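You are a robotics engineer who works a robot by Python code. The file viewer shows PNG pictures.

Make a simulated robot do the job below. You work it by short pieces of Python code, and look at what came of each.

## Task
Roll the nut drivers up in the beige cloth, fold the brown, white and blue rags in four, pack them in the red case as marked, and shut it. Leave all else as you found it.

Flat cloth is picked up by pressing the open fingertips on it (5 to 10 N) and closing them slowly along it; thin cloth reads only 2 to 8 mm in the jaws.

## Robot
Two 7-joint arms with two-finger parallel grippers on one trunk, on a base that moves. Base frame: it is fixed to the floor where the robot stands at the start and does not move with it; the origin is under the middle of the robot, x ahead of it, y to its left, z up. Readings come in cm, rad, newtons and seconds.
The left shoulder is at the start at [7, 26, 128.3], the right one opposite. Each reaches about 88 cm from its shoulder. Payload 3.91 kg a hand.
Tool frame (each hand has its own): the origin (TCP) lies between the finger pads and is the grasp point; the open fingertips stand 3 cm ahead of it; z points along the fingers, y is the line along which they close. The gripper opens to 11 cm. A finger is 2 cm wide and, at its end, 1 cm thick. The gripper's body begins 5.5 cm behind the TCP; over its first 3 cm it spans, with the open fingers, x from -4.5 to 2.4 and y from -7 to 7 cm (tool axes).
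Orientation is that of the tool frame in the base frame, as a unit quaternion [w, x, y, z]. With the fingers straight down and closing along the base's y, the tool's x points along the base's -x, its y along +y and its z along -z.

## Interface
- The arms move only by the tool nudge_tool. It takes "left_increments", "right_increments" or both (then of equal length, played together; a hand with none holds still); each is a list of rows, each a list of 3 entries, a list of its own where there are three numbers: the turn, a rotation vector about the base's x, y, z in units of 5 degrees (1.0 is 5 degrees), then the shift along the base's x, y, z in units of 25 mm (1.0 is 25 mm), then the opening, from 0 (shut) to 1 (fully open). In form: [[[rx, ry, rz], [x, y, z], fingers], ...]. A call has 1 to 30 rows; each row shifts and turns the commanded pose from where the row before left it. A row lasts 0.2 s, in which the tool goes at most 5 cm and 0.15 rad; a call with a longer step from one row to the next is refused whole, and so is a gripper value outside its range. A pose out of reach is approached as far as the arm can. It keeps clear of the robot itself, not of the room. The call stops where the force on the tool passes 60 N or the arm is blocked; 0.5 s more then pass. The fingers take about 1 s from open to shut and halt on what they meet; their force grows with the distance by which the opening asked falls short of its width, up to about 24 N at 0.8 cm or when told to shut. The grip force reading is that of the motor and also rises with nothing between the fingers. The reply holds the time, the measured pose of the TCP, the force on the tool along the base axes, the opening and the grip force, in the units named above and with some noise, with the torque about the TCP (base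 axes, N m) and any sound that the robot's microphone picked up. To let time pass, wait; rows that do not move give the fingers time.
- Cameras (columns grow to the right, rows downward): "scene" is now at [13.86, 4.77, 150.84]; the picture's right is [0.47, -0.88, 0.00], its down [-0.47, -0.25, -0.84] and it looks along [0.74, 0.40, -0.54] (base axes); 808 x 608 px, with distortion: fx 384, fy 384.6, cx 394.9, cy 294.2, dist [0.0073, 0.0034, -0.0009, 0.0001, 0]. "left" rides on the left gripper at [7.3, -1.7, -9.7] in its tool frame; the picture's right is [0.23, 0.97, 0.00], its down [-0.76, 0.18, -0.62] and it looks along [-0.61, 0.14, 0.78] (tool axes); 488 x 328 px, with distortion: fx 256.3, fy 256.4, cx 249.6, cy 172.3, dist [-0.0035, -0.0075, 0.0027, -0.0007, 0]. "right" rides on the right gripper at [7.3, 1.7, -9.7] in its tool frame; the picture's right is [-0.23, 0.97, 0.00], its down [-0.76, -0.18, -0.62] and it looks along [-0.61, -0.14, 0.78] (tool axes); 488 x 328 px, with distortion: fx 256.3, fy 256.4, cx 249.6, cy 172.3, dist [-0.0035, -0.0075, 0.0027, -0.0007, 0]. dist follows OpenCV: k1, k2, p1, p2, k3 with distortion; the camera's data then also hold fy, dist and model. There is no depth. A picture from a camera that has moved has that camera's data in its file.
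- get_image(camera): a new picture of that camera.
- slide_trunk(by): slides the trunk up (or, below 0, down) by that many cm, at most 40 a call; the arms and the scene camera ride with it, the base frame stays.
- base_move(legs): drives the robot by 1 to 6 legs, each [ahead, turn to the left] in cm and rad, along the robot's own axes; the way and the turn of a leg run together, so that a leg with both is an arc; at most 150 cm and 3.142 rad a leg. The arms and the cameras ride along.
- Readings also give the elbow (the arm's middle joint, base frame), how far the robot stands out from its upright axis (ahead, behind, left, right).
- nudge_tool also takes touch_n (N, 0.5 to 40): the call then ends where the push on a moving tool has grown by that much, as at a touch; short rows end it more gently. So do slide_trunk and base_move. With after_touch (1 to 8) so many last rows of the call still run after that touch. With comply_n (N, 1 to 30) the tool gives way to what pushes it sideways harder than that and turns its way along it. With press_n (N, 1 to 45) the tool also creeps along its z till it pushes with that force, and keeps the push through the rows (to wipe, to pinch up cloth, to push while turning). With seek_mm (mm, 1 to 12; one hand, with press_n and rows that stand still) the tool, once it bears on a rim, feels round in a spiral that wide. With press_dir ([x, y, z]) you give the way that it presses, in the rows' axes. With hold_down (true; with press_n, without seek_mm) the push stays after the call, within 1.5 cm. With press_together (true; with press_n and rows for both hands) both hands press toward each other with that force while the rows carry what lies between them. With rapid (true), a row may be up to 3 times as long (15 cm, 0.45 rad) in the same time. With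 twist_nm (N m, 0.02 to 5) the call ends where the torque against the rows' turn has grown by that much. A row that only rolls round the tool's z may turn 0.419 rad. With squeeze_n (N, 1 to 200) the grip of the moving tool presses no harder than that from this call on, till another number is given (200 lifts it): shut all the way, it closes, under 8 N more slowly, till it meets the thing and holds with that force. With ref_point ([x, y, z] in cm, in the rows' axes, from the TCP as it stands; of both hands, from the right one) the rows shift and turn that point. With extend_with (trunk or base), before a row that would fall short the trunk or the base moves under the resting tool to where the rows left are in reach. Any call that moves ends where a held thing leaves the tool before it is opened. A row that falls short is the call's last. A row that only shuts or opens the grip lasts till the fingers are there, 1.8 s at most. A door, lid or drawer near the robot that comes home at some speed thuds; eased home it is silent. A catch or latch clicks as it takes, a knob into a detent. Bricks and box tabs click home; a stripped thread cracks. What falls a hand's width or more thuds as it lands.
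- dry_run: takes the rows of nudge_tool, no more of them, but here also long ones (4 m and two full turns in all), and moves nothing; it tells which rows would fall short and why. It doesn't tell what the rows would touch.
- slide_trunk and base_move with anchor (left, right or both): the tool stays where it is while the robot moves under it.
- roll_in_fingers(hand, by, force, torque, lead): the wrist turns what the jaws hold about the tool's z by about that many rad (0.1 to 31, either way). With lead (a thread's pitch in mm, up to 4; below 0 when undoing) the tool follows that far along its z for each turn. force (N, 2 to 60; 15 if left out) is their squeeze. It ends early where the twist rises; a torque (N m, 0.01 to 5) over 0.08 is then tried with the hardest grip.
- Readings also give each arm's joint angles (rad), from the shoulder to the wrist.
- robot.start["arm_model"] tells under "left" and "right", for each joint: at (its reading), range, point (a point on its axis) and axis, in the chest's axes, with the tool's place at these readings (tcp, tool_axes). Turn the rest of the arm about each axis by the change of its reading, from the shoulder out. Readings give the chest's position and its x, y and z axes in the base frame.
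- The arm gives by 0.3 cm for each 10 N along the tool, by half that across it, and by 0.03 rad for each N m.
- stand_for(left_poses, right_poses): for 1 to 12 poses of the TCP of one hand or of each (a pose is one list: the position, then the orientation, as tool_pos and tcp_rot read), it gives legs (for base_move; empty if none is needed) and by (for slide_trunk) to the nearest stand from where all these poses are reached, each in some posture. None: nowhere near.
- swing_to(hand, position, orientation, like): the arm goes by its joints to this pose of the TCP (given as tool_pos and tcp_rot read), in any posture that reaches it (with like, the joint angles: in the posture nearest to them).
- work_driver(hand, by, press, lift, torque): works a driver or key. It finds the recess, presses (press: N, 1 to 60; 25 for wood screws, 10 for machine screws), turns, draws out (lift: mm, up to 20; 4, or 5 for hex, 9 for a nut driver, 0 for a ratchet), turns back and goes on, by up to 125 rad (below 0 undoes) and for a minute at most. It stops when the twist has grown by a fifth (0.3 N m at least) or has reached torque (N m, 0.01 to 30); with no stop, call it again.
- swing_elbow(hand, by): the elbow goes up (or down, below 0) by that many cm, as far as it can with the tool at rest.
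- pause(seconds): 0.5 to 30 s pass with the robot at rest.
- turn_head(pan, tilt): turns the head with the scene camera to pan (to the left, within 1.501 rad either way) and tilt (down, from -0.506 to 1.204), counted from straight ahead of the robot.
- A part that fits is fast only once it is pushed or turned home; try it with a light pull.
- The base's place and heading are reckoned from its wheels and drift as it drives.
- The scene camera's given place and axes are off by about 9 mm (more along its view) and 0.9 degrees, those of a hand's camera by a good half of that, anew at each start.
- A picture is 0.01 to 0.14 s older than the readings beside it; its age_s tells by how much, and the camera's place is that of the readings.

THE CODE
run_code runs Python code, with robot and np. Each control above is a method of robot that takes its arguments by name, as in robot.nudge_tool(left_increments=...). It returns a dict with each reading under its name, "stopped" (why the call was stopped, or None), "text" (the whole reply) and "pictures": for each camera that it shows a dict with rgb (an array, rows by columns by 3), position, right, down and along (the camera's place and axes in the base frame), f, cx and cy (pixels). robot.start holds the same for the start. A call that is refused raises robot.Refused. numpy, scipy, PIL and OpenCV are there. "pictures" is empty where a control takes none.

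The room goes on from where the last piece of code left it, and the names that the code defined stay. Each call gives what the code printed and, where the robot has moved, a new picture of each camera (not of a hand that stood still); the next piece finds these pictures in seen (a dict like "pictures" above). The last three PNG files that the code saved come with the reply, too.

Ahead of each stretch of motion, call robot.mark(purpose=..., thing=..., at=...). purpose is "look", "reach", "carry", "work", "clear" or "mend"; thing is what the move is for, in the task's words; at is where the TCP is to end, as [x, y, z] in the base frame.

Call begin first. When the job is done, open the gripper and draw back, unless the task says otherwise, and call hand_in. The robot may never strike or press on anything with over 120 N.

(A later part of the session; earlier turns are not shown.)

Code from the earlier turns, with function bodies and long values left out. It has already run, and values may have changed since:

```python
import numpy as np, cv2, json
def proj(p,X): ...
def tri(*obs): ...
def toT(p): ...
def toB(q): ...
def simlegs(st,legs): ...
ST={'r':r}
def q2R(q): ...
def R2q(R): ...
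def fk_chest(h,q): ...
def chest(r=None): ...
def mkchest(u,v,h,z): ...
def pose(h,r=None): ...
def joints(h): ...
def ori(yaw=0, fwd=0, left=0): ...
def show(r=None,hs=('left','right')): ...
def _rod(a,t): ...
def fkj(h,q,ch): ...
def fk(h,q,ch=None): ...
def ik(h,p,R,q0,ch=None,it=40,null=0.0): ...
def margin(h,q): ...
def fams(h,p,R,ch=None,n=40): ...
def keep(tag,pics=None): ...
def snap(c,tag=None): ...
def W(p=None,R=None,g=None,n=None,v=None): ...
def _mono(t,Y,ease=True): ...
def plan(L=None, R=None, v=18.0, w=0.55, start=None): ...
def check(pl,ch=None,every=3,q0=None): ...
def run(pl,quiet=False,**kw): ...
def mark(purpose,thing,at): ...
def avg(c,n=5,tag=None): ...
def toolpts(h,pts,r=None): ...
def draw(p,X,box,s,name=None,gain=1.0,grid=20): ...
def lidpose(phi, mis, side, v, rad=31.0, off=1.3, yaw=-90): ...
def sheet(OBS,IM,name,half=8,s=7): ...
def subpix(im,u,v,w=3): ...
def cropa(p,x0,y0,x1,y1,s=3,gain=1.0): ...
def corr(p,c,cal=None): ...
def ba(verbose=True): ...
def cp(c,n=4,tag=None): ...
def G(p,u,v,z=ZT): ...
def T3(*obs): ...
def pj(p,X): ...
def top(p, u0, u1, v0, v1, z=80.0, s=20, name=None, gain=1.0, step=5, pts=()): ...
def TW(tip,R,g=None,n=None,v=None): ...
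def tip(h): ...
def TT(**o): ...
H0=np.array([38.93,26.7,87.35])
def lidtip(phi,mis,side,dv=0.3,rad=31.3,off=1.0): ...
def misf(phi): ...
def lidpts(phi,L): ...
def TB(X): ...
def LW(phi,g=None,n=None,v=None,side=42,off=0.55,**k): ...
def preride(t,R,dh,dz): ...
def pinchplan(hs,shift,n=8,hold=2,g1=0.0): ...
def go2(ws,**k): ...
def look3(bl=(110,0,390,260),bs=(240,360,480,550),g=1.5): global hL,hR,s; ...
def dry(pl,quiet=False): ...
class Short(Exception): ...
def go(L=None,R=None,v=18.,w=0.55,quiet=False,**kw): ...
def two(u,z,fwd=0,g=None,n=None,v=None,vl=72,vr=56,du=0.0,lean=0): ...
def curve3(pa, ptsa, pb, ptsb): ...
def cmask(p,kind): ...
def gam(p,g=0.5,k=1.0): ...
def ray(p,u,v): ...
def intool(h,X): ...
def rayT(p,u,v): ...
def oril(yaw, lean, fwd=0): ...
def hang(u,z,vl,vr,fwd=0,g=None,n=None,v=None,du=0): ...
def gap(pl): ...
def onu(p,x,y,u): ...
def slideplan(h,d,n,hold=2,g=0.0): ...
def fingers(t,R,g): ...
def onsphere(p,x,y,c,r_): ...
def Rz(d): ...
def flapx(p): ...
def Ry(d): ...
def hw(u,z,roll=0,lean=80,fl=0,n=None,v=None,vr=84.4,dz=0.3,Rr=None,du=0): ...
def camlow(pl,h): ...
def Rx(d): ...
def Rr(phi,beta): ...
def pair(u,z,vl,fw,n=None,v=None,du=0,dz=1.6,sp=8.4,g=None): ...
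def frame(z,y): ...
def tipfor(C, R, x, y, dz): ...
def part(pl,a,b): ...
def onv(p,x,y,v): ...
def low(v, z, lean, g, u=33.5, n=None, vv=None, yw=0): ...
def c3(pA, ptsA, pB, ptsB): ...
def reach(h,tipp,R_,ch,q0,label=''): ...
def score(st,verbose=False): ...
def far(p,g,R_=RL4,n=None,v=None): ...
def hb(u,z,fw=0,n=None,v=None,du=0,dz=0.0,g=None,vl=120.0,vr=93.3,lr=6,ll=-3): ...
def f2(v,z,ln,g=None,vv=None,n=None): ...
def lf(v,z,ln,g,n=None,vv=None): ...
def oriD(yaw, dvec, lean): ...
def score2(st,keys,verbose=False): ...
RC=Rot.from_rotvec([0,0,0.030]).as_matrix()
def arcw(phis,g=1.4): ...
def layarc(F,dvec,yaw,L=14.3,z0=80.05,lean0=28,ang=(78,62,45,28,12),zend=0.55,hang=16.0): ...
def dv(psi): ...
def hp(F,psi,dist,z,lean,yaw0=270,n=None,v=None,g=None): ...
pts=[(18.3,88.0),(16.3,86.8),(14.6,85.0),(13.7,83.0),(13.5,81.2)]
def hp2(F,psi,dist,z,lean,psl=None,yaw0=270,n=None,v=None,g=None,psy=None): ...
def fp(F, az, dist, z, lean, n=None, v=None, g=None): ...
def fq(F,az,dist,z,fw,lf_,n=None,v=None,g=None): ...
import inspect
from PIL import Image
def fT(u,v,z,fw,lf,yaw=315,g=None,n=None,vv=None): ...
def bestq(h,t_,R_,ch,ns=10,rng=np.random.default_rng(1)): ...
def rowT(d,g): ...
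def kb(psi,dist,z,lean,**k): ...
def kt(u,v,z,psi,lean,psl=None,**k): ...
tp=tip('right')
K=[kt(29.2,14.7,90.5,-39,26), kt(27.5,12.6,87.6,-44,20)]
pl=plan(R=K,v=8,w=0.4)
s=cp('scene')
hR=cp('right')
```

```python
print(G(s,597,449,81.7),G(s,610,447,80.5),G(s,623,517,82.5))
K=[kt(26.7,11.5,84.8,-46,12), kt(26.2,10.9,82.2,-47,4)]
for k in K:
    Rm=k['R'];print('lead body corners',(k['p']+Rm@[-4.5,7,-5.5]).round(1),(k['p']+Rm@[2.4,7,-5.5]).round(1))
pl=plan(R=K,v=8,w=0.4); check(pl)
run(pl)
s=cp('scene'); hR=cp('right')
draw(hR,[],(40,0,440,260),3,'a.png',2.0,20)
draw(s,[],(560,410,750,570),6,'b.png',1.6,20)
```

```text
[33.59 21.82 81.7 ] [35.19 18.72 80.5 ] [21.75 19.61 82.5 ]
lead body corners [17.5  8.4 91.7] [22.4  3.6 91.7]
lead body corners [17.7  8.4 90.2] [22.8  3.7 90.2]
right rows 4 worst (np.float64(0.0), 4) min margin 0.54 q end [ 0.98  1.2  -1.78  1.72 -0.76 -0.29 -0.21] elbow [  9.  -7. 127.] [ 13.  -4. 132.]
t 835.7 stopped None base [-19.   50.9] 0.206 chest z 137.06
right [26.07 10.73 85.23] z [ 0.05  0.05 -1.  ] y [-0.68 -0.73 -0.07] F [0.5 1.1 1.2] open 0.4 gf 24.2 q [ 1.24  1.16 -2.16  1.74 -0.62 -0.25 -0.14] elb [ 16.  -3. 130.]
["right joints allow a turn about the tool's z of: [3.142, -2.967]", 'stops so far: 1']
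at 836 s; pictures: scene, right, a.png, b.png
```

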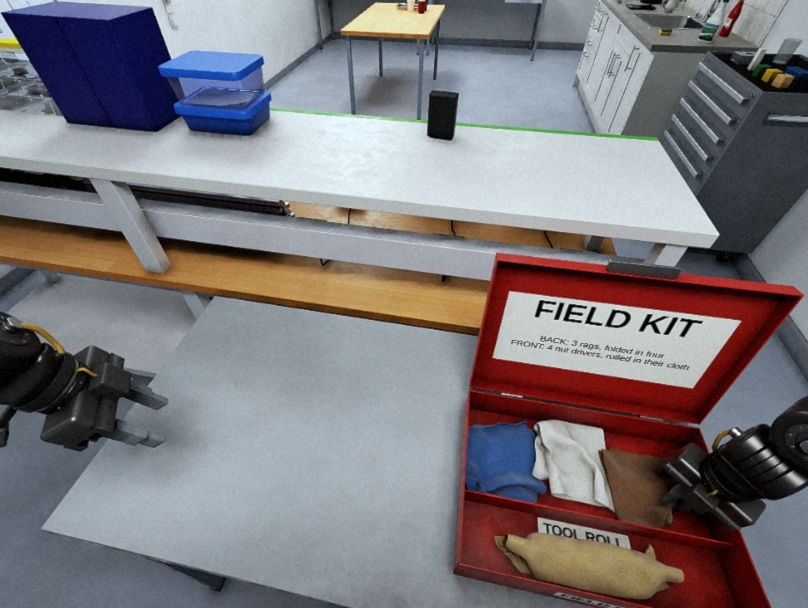

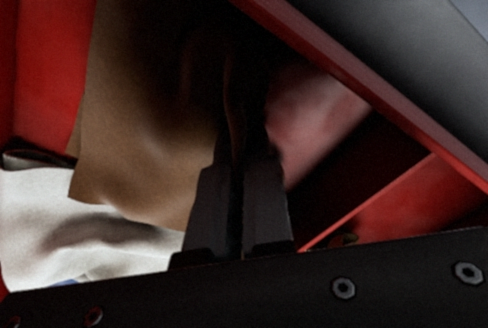

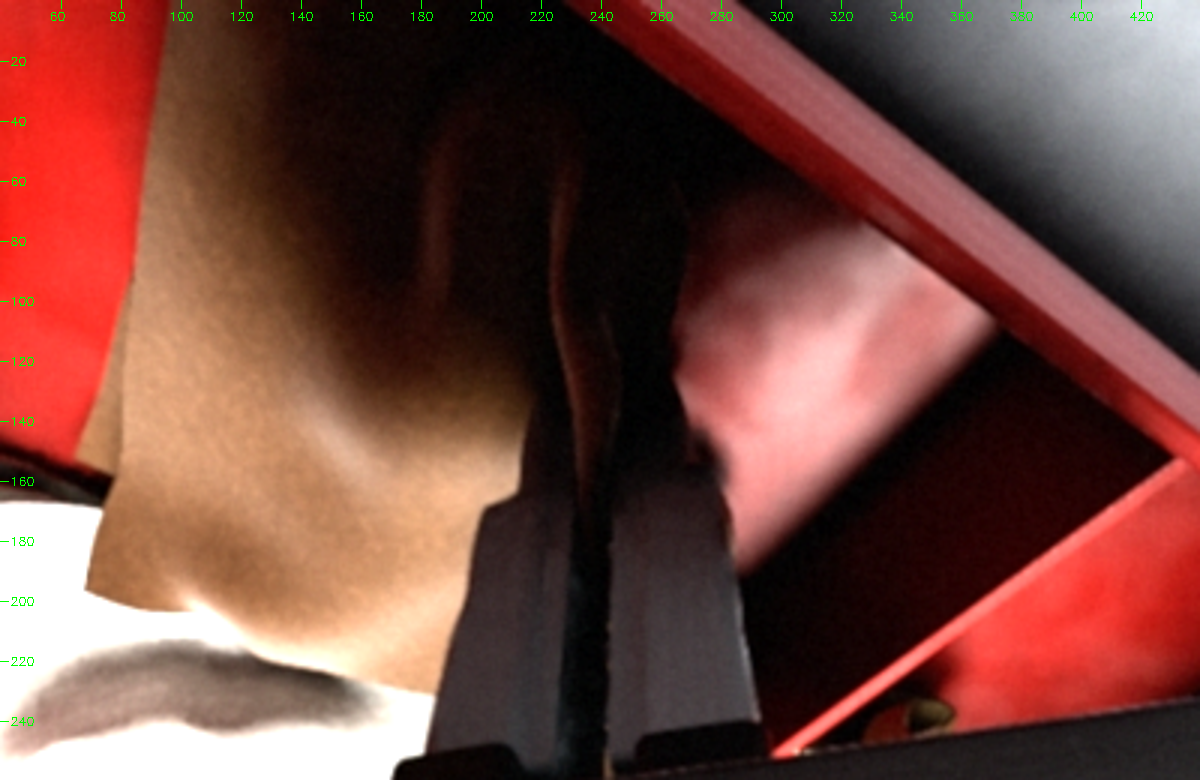

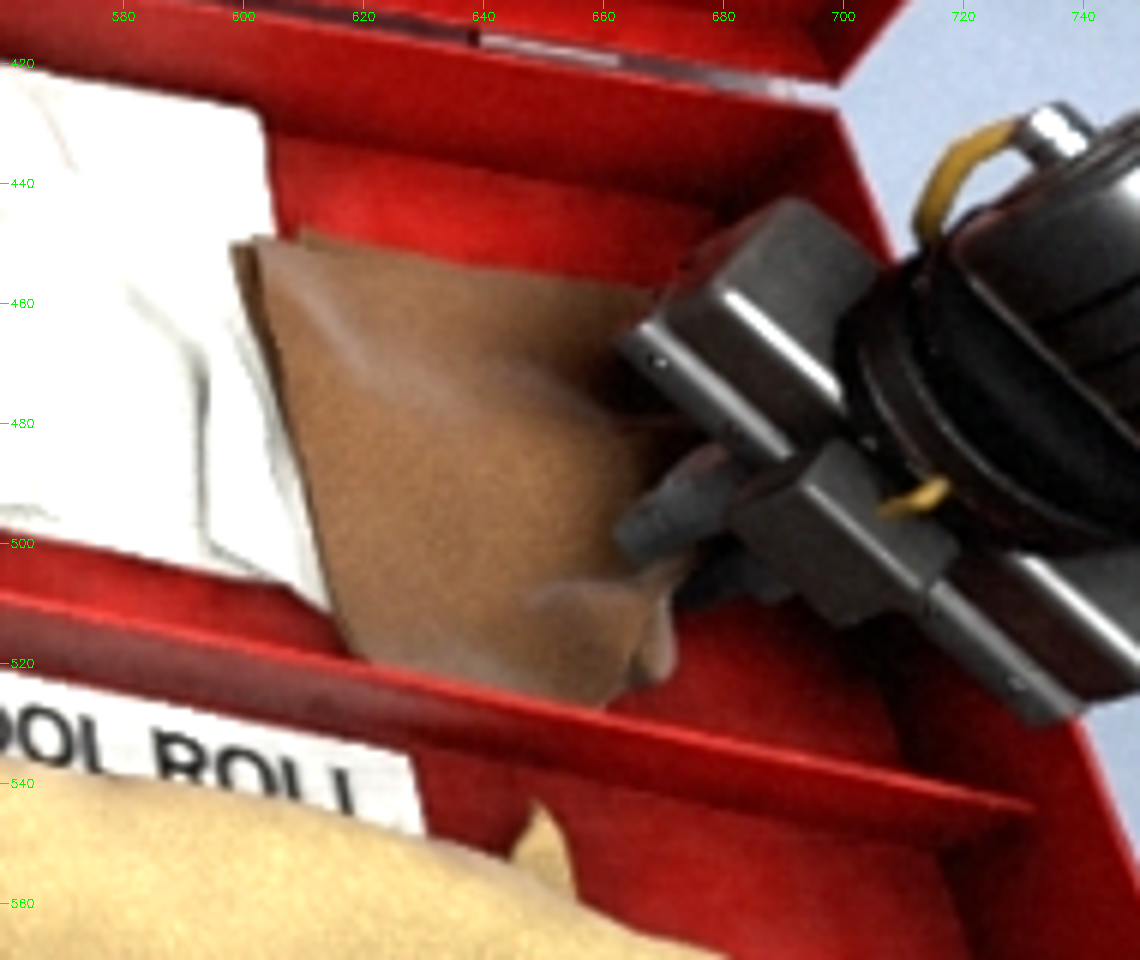

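```python
K=[W(g=1.7,n=3), kt(24.5,9.1,84.6,-47,6,g=1.7,v_=6), kt(23.9,8.9,88.5,-46,7,g=2.2,v_=9), TW([23.3,9.5,99],ori(-240,9,14),2.2), TW([23,10,108],ori(-258,12,24),2.0)]
pl=plan(R=K,v=14,w=0.55); check(pl)
if dry(pl):
    mark('clear','brown rag',[22.4,8.8,110.7])
    run(pl)
    s=cp('scene'); hR=cp('right')
    draw(hR,[],(0,0,488,260),3,'a.png',1.3,1000)
    top(s,5,43,0,52,z=81.3,s=26,name='b.png',gain=1.15,step=5)
```

```text
right rows 17 worst (np.float64(0.0), 17) min margin 0.33 q end [ 0.97  1.83 -1.25  2.19 -0.86  0.2   0.41] elbow [ -4. -11. 128.] [ 15.  -3. 142.]
DRY(x1): ['every row is in reach']
t 840.4 stopped None base [-19.   50.9] 0.206 chest z 137.11
right [ 22.34   8.68 110.67] z [ 0.2   0.41 -0.89] y [-0.95 -0.15 -0.28] F [1.2 1.5 1.3] open 2.2 gf 0.0 q [ 1.66  1.82 -1.74  2.17 -1.11  0.18  0.38] elb [ -5. -11. 136.]
["right joints allow a turn about the tool's z of: [2.618, -3.316]", 'stops so far: 1']
at 840 s; pictures: scene, right, a.png, b.png
```

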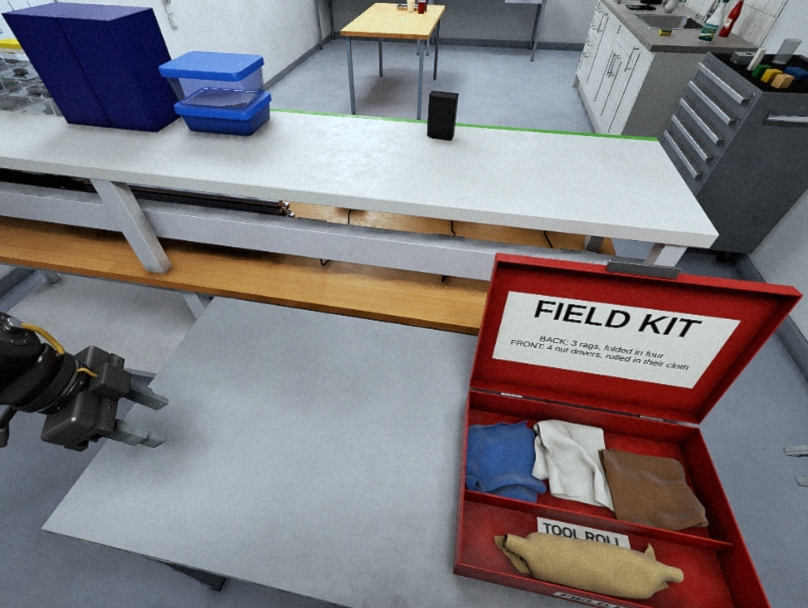

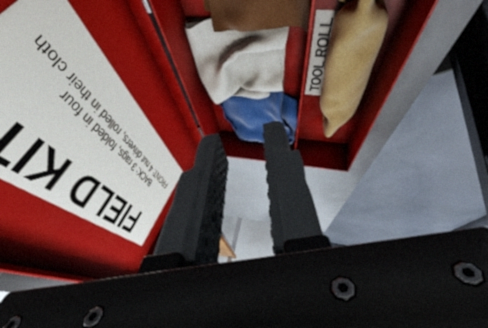

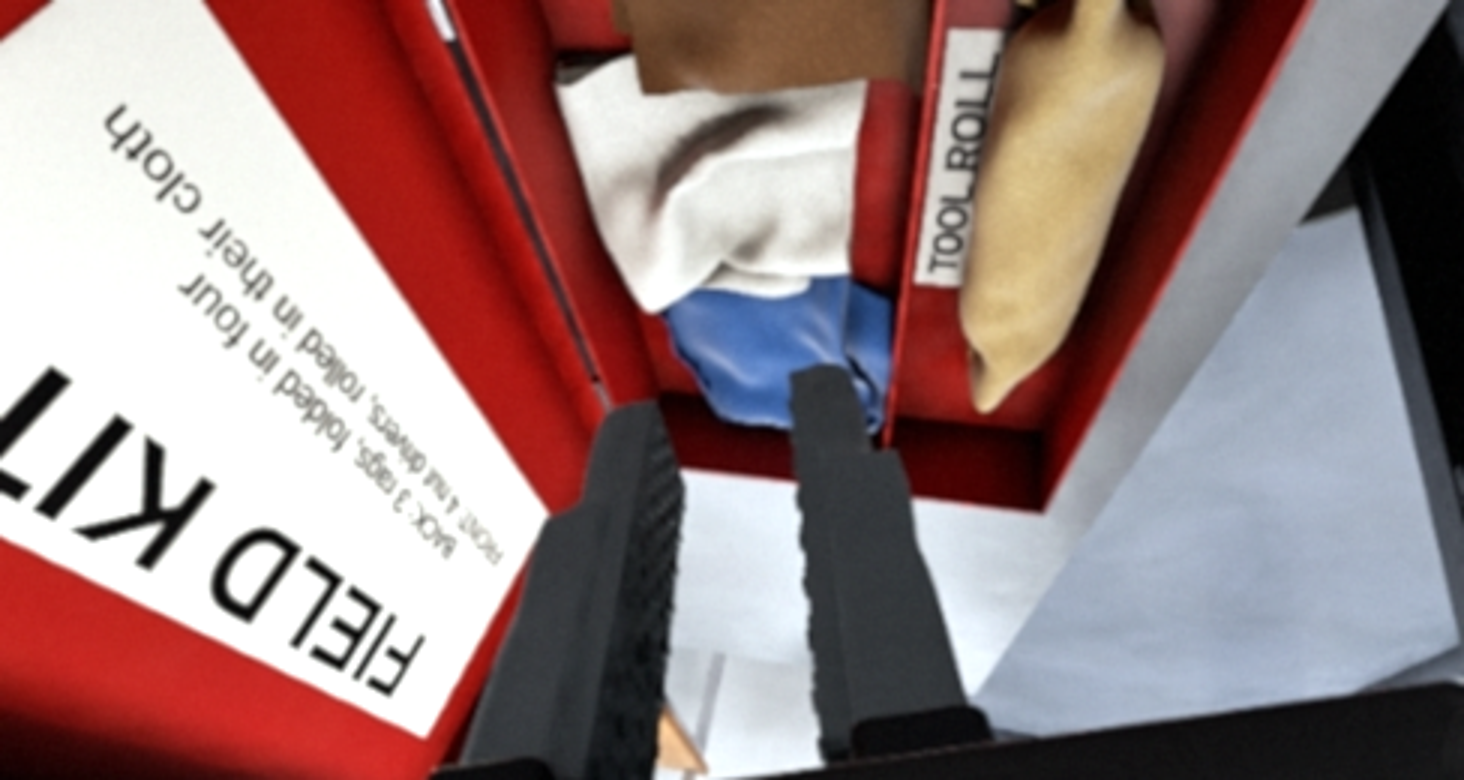

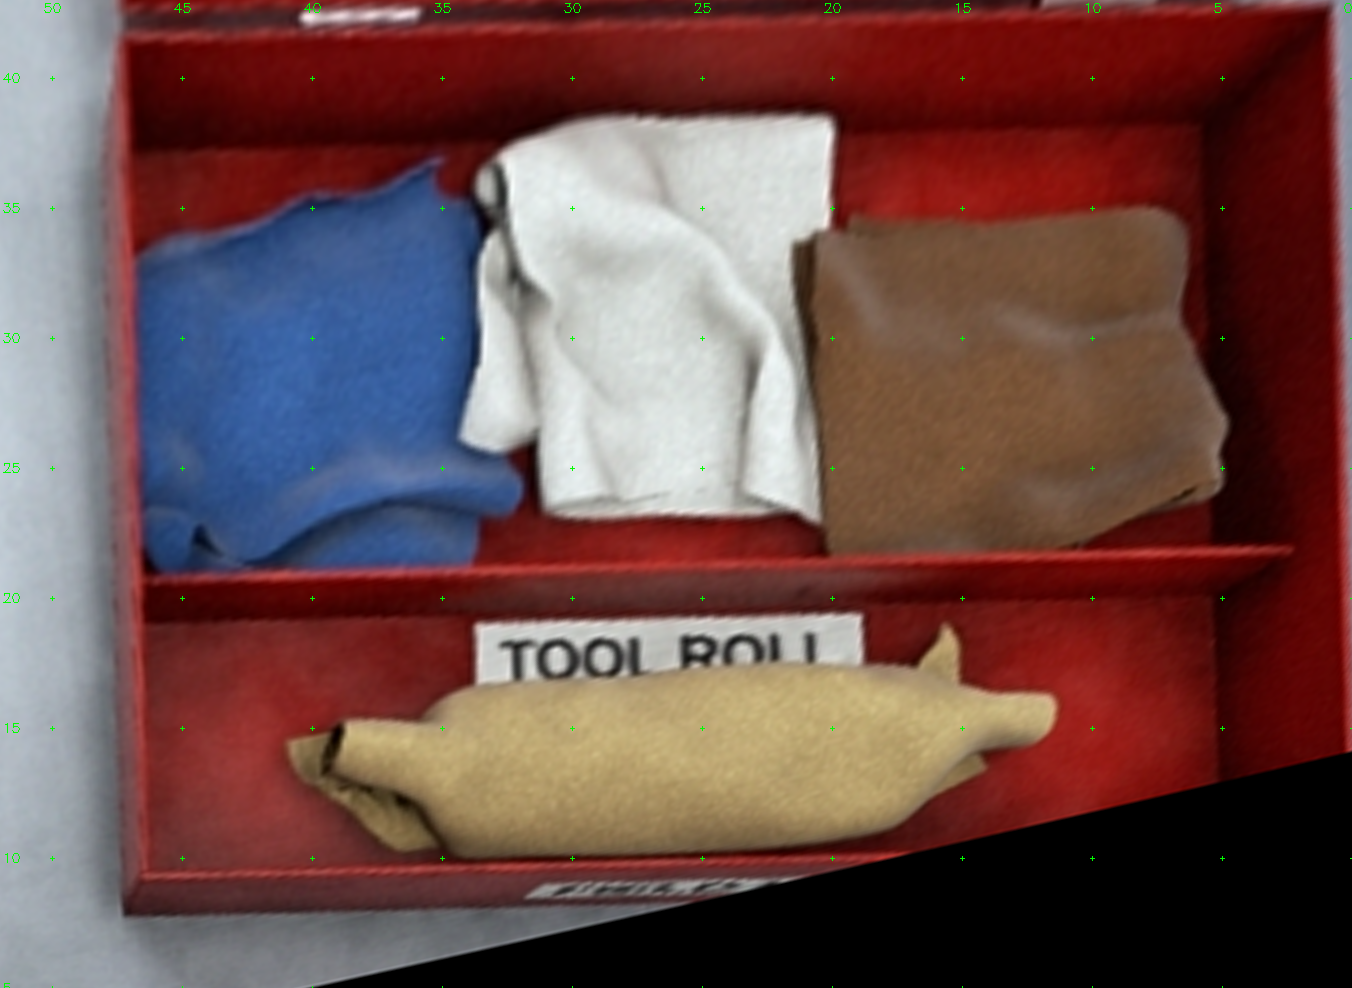

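```python
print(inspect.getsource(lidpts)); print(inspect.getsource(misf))
lp=lidpts(99.8)
print(np.round(lp,1) if not isinstance(lp,dict) else {k:np.round(v,1) for k,v in lp.items()})
pts=list(lp.values()) if isinstance(lp,dict) else list(lp)
pts+= [np.array(x) for x in [(8.2,47.2,87.3),(37.95,47.9,87.3),(39.1,5.4,87.3),(19.5,47.2,84.8),(20.7,5.9,84.8)]]
draw(s,pts,(440,230,808,600),3,'a.png',1.2,1000)
draw(s,pts,(590,240,700,300),10,'b.png',1.3,10)
```

```text
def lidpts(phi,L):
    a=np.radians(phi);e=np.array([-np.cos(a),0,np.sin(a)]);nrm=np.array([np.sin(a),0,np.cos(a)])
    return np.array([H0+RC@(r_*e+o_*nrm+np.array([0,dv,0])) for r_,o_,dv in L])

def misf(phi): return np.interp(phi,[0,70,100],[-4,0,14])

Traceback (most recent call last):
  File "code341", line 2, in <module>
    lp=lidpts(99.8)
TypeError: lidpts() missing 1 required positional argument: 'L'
at 840 s; pictures: none, as the robot has not moved
```

```python
lp=lidpts(99.8,[(30,0,21.3),(30,0,-21.3),(30,2.45,21.3),(30,2.45,-21.3),(32,0.7,4.5),(32,0.7,-4.5),(31.4,0.65,0.3)])
print(lp.round(1))
pts=list(lp)+[np.array(x) for x in [(8.2,47.2,87.3),(37.95,47.9,87.3),(39.1,5.4,87.3),(19.5,47.2,84.8),(20.7,5.9,84.8)]]
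im=Image.fromarray(s['rgb']).crop((440,230,808,600)).resize((368*3,370*3),Image.LANCZOS)
from PIL import ImageDraw
d=ImageDraw.Draw(im)
for p_ in pts:
    x,y=np.ravel(pj(s,p_))[:2];x=(x+.5-440)*3;y=(y+.5-230)*3;d.ellipse([x-3,y-3,x+3,y+3],outline=(0,255,0))
im.save('a.png')
im=Image.fromarray(s['rgb']).crop((590,240,700,300)).resize((1100,600),Image.LANCZOS);d=ImageDraw.Draw(im)
for p_ in pts:
    x,y=np.ravel(pj(s,p_))[:2];x=(x+.5-590)*10;y=(y+.5-240)*10;d.ellipse([x-4,y-4,x+4,y+4],outline=(0,255,0))
im.save('b.png')
```

```text
[[ 43.4  48.1 116.9]
 [ 44.7   5.6 116.9]
 [ 45.8  48.2 116.5]
 [ 47.1   5.6 116.5]
 [ 44.9  31.4 118.8]
 [ 45.2  22.4 118.8]
 [ 44.9  27.2 118.2]]
at 840 s; pictures: a.png, b.png
```

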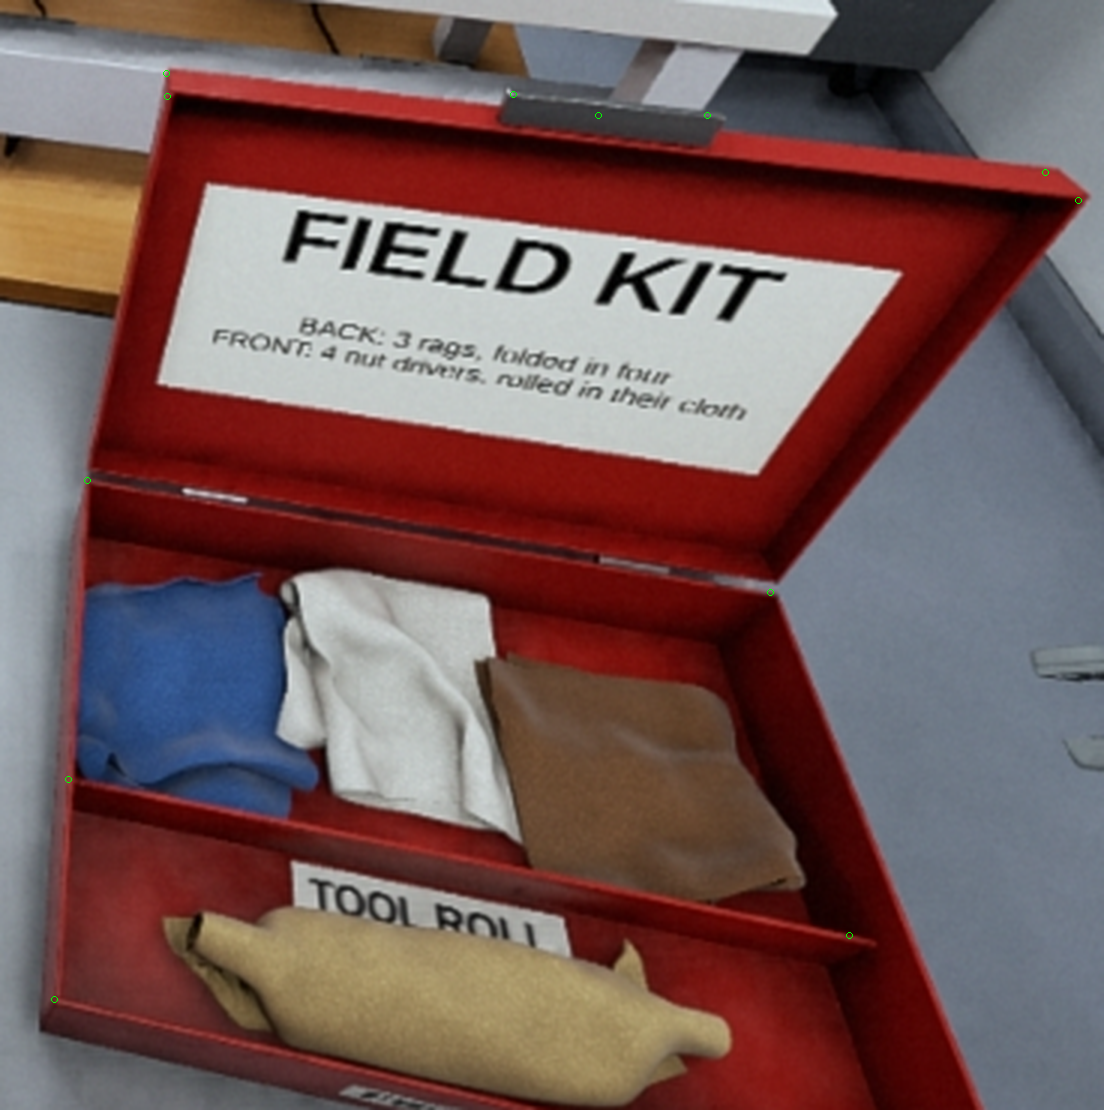

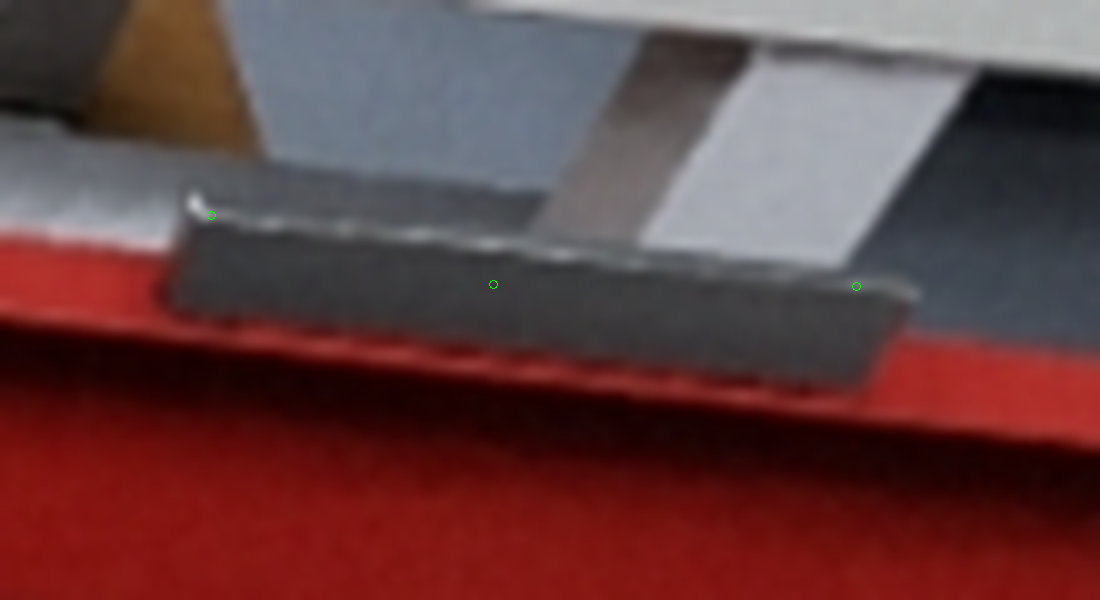

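```python
A=[TW([26,12,116],ori(-270,13,31),2.0), TW([35,19,122.3],ori(-270,8,36),2.0), LW(99.6,2.0,off=0.7,rad=35.2)]
phis=[98.5,96.5,93.5]+list(np.arange(90,10,-4.0))+[10.5,7.5,5,3,1.5,0.6,0]
print(len(phis))
B=[LW(99.6,2.0,off=0.7,rad=31.5)]+arcw(phis)
pl=plan(R=A+B,v=25,w=0.7); check(pl)
pl=plan(R=A,v=16,w=0.55); check(pl)
if dry(pl):
    mark('reach','lid of the red case',LW(99.6,2.0,off=0.7,rad=31.5)['p'])
    run(pl)
    s=cp('scene'); hR=cp('right')
    lp=lidpts(99.8,[(32.2,0.7,4.8),(32.2,0.7,-4.8),(30,0.7,4.8),(30,0.7,-4.8),(31.5,0.7,0.3)])
    draw(hR,lp,(80,0,400,240),4,'a.png',1.3,1000)
    draw(s,lp,(590,200,760,320),7,'b.png',1.3,1000)
```

```text
30
right rows 40 worst (np.float64(3.83), 25) min margin 0.04 q end [-0.46  0.9  -1.21  1.61  1.1   0.65 -0.85] elbow [-11. -11. 114.] [ 20.   1. 147.]
right rows 13 worst (np.float64(0.0), 13) min margin 0.1 q end [ 1.78  1.05 -1.62  1.42 -1.2   0.65  0.71] elbow [ -5. -11. 137.] [ 20.   1. 141.]
DRY(x1): ['every row is in reach']
t 844.1 stopped None base [-19.   50.9] 0.206 chest z 137.28
right [ 45.47  25.27 124.13] z [ 0.04  0.67 -0.74] y [-1.   -0.03 -0.07] F [1.8 2.4 1.5] open 2.2 gf 0.1 q [ 1.73  1.04 -1.55  1.41 -1.24  0.62  0.69] elb [ 21.   1. 141.]
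["right joints allow a turn about the tool's z of: [2.269, -4.014]", 'stops so far: 1']
at 844 s; pictures: scene, right, a.png, b.png
```

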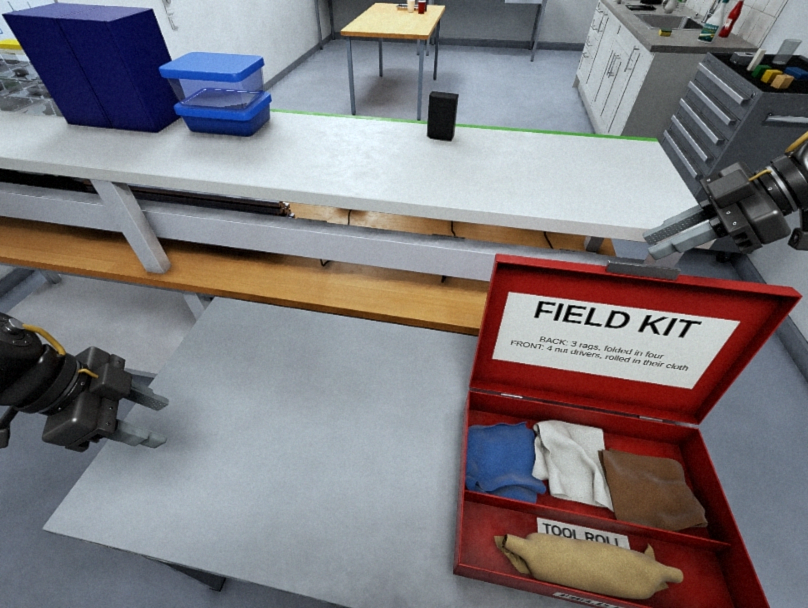

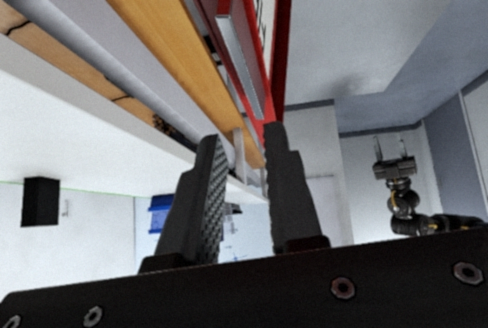

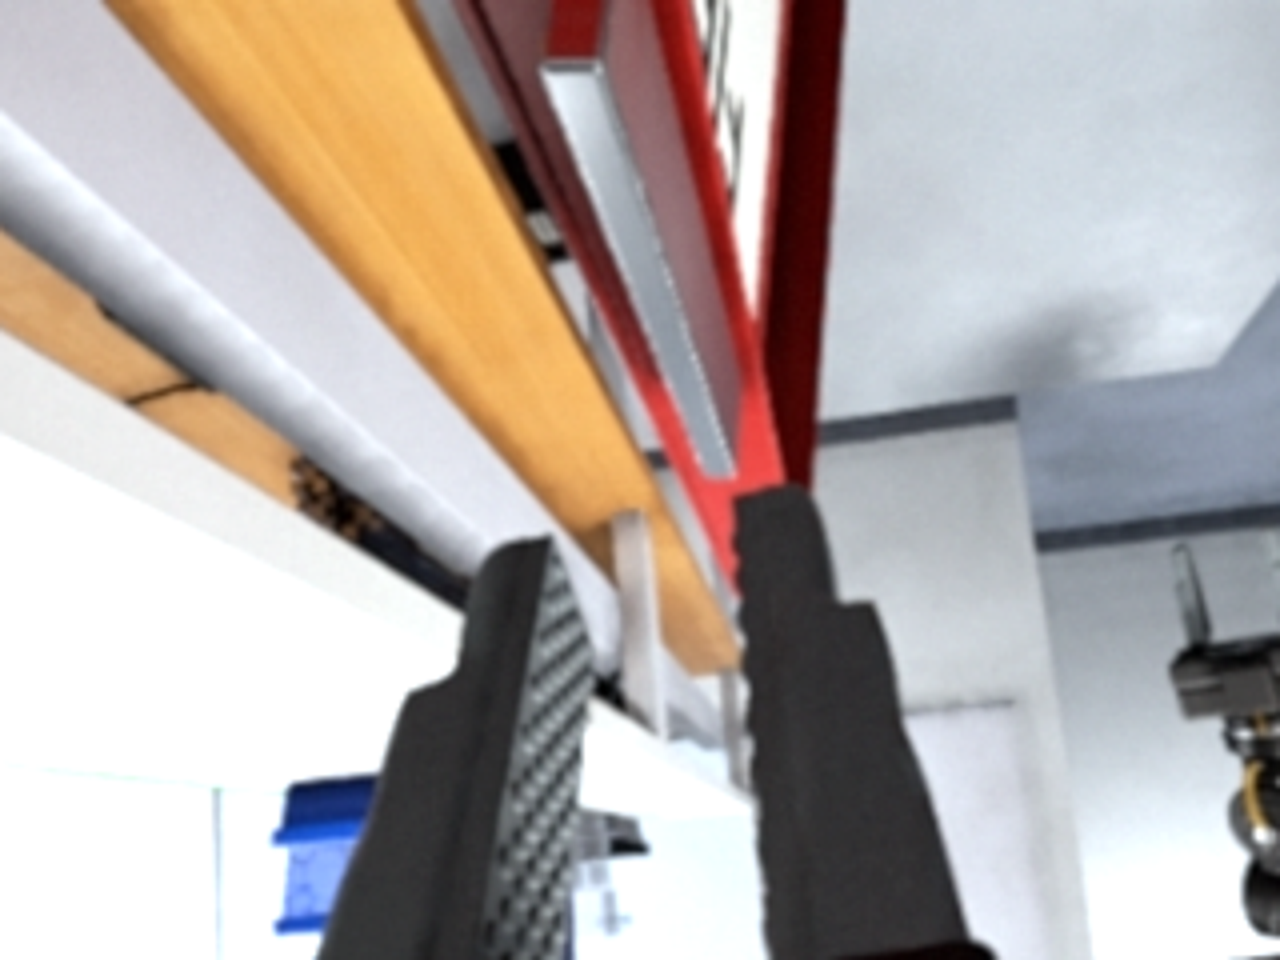

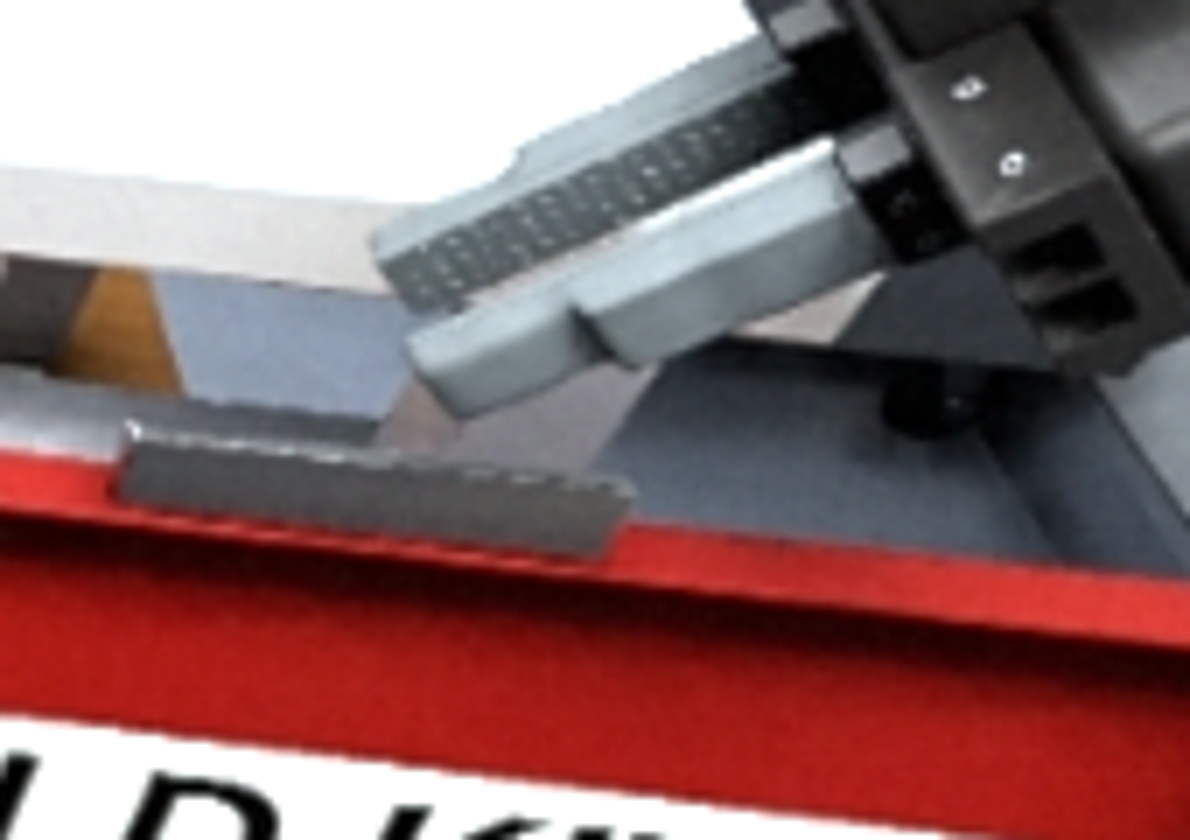

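```python
def arcw2(phis,side,g=1.4): return [LW(p_,g,off=np.interp(p_,[0,100],[0.9,0.65]),rad=31.4,n=1,side=side(p_)) for p_ in phis]
def trace(pl,h='right',null=0.05,ch=None,step=2):
    o=pl[h];q=joints(h)
    for i in range(len(o['P'])):
        q,e,er=ik(h,o['P'][i],o['R'][i].as_matrix(),q,ch,it=25,null=null)
        if i%step==0: print(i,round(e+20*er,2),round(margin(h,q),2),q.round(2),fk(h,q,ch)[2][3].round(0))
pl=plan(R=[LW(99.6,2.0,off=0.7,rad=31.5)]+arcw(phis),v=25,w=0.7)
trace(pl)
dry(pl)
```

```text
0 0.0 0.26 [ 1.76  1.04 -1.6   1.42 -1.21  0.64  0.71] [ 21.   1. 141.]
2 0.0 0.37 [ 1.7   1.1  -1.62  1.52 -1.1   0.59  0.74] [ 19.  -1. 140.]
4 0.0 0.42 [ 1.69  1.19 -1.59  1.69 -1.05  0.53  0.81] [ 17.  -3. 139.]
6 0.0 0.48 [ 1.65  1.32 -1.54  1.91 -0.98  0.43  0.87] [ 13.  -6. 138.]
8 0.0 0.39 [ 1.6   1.44 -1.5   2.12 -0.91  0.33  0.9 ] [  9.  -8. 138.]
10 0.0 0.21 [ 1.52  1.56 -1.49  2.3  -0.82  0.22  0.88] [  4.  -9. 137.]
12 0.0 0.05 [ 1.41  1.7  -1.54  2.46 -0.63  0.06  0.73] [ -1. -11. 138.]
14 2.59 0.04 [ 0.34  1.85 -1.07  2.47 -0.01  0.04  0.35] [ -0. -10. 145.]
16 3.74 0.04 [ 1.25  1.85 -2.09  2.47 -0.    0.04 -0.01] [ -7. -11. 138.]
18 2.62 0.04 [ 1.26  1.79 -2.53  2.47  0.39  0.05 -0.41] [ -6. -11. 137.]
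20 0.0 0.05 [ 0.52  1.49 -2.31  2.47  0.99  0.1  -0.78] [  2. -10. 132.]
22 0.0 0.22 [ 0.12  1.33 -2.02  2.29  1.16  0.23 -0.88] [  1.  -8. 125.]
24 0.0 0.25 [-0.13  1.19 -1.77  2.07  1.21  0.34 -0.89] [ -2.  -7. 121.]
26 0.0 0.26 [-0.29  1.07 -1.55  1.86  1.21  0.45 -0.86] [ -6.  -5. 117.]
28 0.0 0.3 [-0.38  0.97 -1.38  1.7   1.17  0.56 -0.84] [ -9.  -4. 115.]
30 0.0 0.35 [-0.44  0.91 -1.25  1.62  1.12  0.63 -0.84] [-11.  -3. 114.]
DRY(x2): ['right hand would fall short: row 7, 8, 9, 10, 11 (row 7: joint 4 at its end (1 is at the shoulder); short by 2.5 cm and 0.07 rad; another posture of the arm reaches the last pose; with extend_with the robot looks for a place from which the rows are in reach)']
at 844 s; pictures: scene
```

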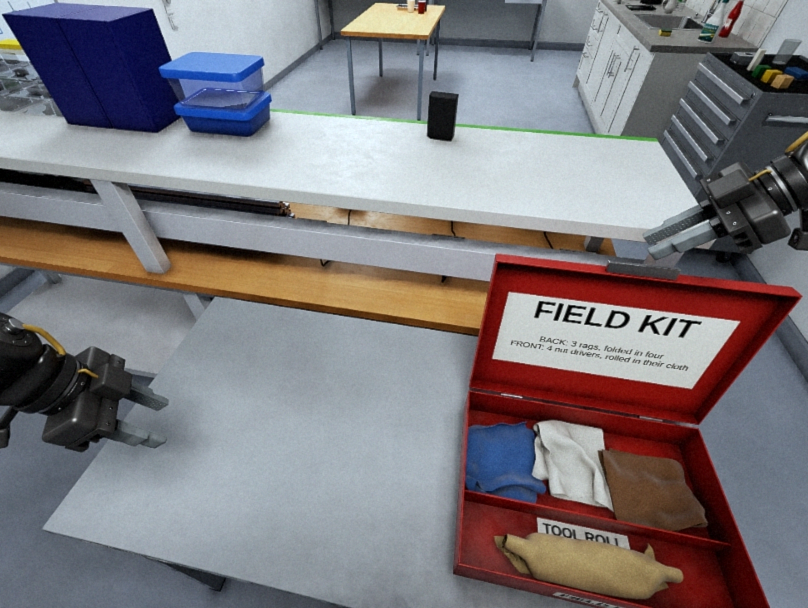

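```python
print(ST['r']['trunk travel left (down, up)'])
def arc3(phis,ds,dm,g=1.4):
    out=[]
    for p_ in phis:
        b=np.interp(p_,[0,15,32,58,80,100],[0,0.2,1,1,0.2,0])
        out.append(TW(*lidtip(p_,misf(p_)+dm*b,42+ds*b,off=np.interp(p_,[0,100],[0.9,0.65]),rad=31.4),g=g,n=1))
    return out
for ds,dm,cz in [(8,0,137.3),(8,-8,137.3),(8,8,137.3),(0,0,143),(0,0,146),(4,0,143)]:
    pl=plan(R=[LW(99.6,2.0,off=0.7,rad=31.5)]+arc3(phis,ds,dm),v=25,w=0.7)
    print(ds,dm,cz,end=' ');check(pl,ch=mkchest(-19,50.9,0.206,cz))
```

```text
[-88.3, 5.7]
8 0 137.3 right rows 31 worst (np.float64(0.56), 16) min margin 0.04 q end [-0.46  0.9  -1.22  1.6   1.1   0.65 -0.84] elbow [-11. -11. 114.] [ 20.   1. 141.]
8 -8 137.3 right rows 31 worst (np.float64(0.44), 17) min margin 0.04 q end [-0.45  0.9  -1.22  1.6   1.1   0.65 -0.84] elbow [-11. -11. 114.] [ 20.   1. 141.]
8 8 137.3 right rows 31 worst (np.float64(0.45), 15) min margin 0.04 q end [-0.46  0.9  -1.21  1.6   1.09  0.65 -0.84] elbow [-11. -11. 114.] [ 20.   1. 141.]
0 0 143 right rows 31 worst (np.float64(0.12), 15) min margin 0.04 q end [-0.45  0.73 -1.08  1.32  1.04  0.79 -0.74] elbow [-14. -11. 115.] [ 20.   2. 144.]
0 0 146 right rows 31 worst (np.float64(0.0), 31) min margin 0.1 q end [-0.44  0.63 -1.01  1.14  1.01  0.89 -0.68] elbow [-15. -10. 116.] [ 21.   5. 146.]
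4 0 143 right rows 31 worst (np.float64(0.0), 31) min margin 0.09 q end [-0.45  0.73 -1.09  1.32  1.04  0.79 -0.74] elbow [-14. -11. 115.] [ 20.   2. 144.]
at 844 s; pictures: none, as the robot has not moved
```

```python
def arc3(phis,ds,dm,dvv=0.3,g=1.4):
    out=[]
    for p_ in phis:
        b=np.interp(p_,[0,15,32,58,80,100],[0,0.3,1,1,0.3,0])
        out.append(TW(*lidtip(p_,misf(p_)+dm*b,42+ds*b,dv=dvv,off=np.interp(p_,[0,100],[0.9,0.65]),rad=31.4),g=g,n=1))
    return out
for ds,dvv in [(8,-2.0),(9,-2.3)]:
    pl=plan(R=[LW(99.6,2.0,off=0.7,rad=31.5,dv=dvv)]+arc3(phis,ds,0,dvv),v=25,w=0.7)
    print(ds,dvv,end=' ');check(pl); dry(pl)
trace(pl)
```

```text
8 -2.0 right rows 31 worst (np.float64(0.0), 31) min margin 0.07 q end [-0.49  0.91 -1.17  1.56  1.12  0.69 -0.77] elbow [-12. -11. 114.] [ 21.   1. 141.]
DRY(x2): ['every row is in reach']
9 -2.3 right rows 31 worst (np.float64(0.0), 31) min margin 0.09 q end [-0.5   0.91 -1.16  1.55  1.13  0.7  -0.76] elbow [-12. -11. 114.] [ 21.   1. 141.]
DRY(x2): ['every row is in reach']
0 0.0 0.26 [ 1.76  1.04 -1.6   1.42 -1.21  0.64  0.71] [ 21.   1. 141.]
2 0.0 0.34 [ 1.72  1.12 -1.66  1.46 -1.13  0.64  0.66] [ 19.  -1. 140.]
4 0.0 0.4 [ 1.71  1.22 -1.62  1.64 -1.07  0.58  0.73] [ 16.  -4. 139.]
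6 0.0 0.48 [ 1.66  1.36 -1.56  1.86 -0.98  0.51  0.78] [ 11.  -6. 138.]
8 0.0 0.46 [ 1.58  1.5  -1.52  2.05 -0.88  0.44  0.8 ] [  7.  -9. 137.]
10 0.0 0.31 [ 1.49  1.64 -1.53  2.2  -0.73  0.39  0.74] [  2. -10. 137.]
12 0.0 0.19 [ 1.37  1.78 -1.61  2.32 -0.5   0.31  0.57] [ -3. -11. 138.]
14 0.0 0.12 [ 1.24  1.87 -1.76  2.39 -0.26  0.25  0.31] [ -7. -11. 139.]
16 0.0 0.09 [ 1.1   1.89 -1.97  2.42  0.03  0.22 -0.01] [ -8. -11. 140.]
18 0.0 0.12 [ 0.91  1.8  -2.17  2.39  0.39  0.25 -0.33] [ -5. -11. 140.]
20 0.0 0.2 [ 0.57  1.61 -2.21  2.31  0.8   0.32 -0.57] [  0. -10. 135.]
22 0.0 0.32 [ 0.19  1.41 -2.05  2.19  1.09  0.36 -0.72] [  1.  -9. 128.]
24 0.0 0.24 [-0.09  1.24 -1.81  2.    1.23  0.42 -0.78] [ -2.  -8. 122.]
26 0.0 0.22 [-0.28  1.11 -1.57  1.8   1.24  0.5  -0.77] [ -5.  -6. 118.]
28 0.0 0.26 [-0.4   1.   -1.36  1.65  1.21  0.6  -0.76] [ -9.  -4. 116.]
30 0.0 0.31 [-0.47  0.93 -1.22  1.57  1.16  0.67 -0.76] [-11.  -3. 115.]
at 844 s; pictures: scene
```

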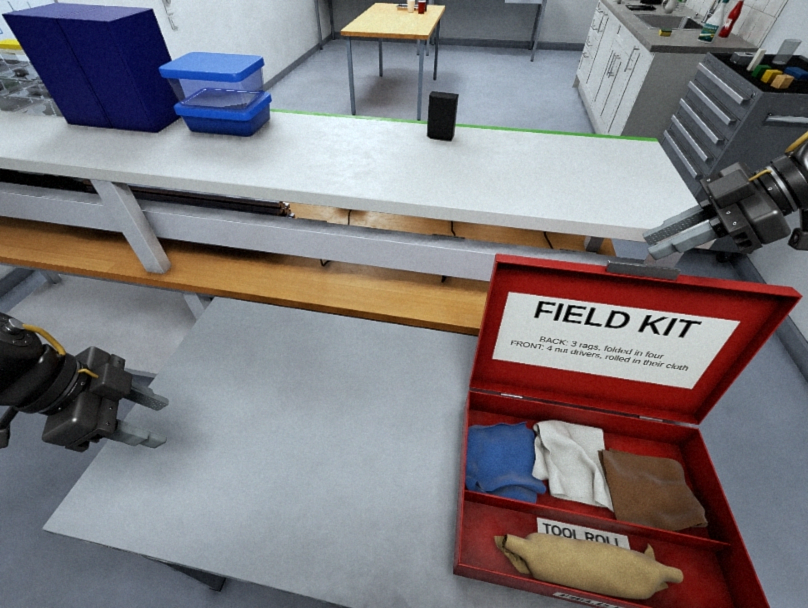

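```python
a_=T3((hR,223,17),(s,680.3,269.7)); b_=T3((hR,259.5,118.7),(s,608.6,261.1)); print(a_,b_)
an=np.radians(99.8);e_=RC@np.array([-np.cos(an),0,np.sin(an)]);n_=RC@np.array([np.sin(an),0,np.cos(an)]);v_=RC@np.array([0,1,0])
for x in (a_[0],b_[0],tip('right')): print('rad %.2f off %.2f dv %.2f'%((x-H0)@e_,(x-H0)@n_,(x-H0)@v_))
```

```text
(array([ 45.09,  21.8 , 119.  ]), [0.13, 0.13]) (array([ 44.91,  31.69, 118.95]), [0.05, 0.05])
rad 32.21 off 0.54 dv -5.08
rad 32.18 off 0.66 dv 4.81
rad 35.19 off 0.68 dv 0.38
at 844 s; pictures: none, as the robot has not moved
```

```python
mark('reach','lid of the red case',LW(99.6,2.0,off=0.62,rad=31.5,dv=-2.3)['p'])
go(R=[LW(99.6,2.0,off=0.62,rad=31.5,dv=-2.3)],v=7,quiet=False)
F=np.array(ST['r']['right_contact_force']); print(F)
if ST['r']['stopped'] is None and np.linalg.norm(F)<8:
    ph=[p_ for p_ in phis if p_>=13]
    print(ph)
    pl=plan(R=arc3(ph,9,0,-2.3),v=25,w=0.7)
    mark('work','lid of the red case',arc3([0],9,0,-2.3)[0]['p'])
    run(pl)
    s=cp('scene'); hR=cp('right')
    Image.fromarray(hR['rgb']).resize((976,656),Image.LANCZOS).save('a.png')
```

```text
t 845.4 stopped None base [-19.   50.9] 0.206 chest z 137.28
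right [ 44.74  22.54 120.57] z [ 0.04  0.67 -0.74] y [-1.   -0.03 -0.07] F [2.1 2.5 1.8] open 2.2 gf 0.0 q [ 1.67  1.1  -1.57  1.41 -1.2   0.62  0.62] elb [ 19.  -1. 139.]
["right joints allow a turn about the tool's z of: [2.443, -3.84]", 'stops so far: 1']
[1.  3.1 1.8]
[98.5, 96.5, 93.5, np.float64(90.0), np.float64(86.0), np.float64(82.0), np.float64(78.0), np.float64(74.0), np.float64(70.0), np.float64(66.0), np.float64(62.0), np.float64(58.0), np.float64(54.0), np.float64(50.0), np.float64(46.0), np.float64(42.0), np.float64(38.0), np.float64(34.0), np.float64(30.0), np.float64(26.0), np.float64(22.0), np.float64(18.0), np.float64(14.0)]
t 850.5 stopped None base [-19.   50.9] 0.206 chest z 137.26
right [ 6.71 21.32 96.33] z [ 0.66  0.72 -0.22] y [-0.3  -0.01 -0.95] F [1.6 0.4 0.6] open 1.45 gf 1.5 q [ 0.26  1.17 -2.31  1.98  1.46  0.36 -0.75] elb [  2.  -6. 120.]
["right joints allow a turn about the tool's z of: [3.665, -2.094]", 'stops so far: 1']
at 851 s; pictures: scene, right, a.png
```

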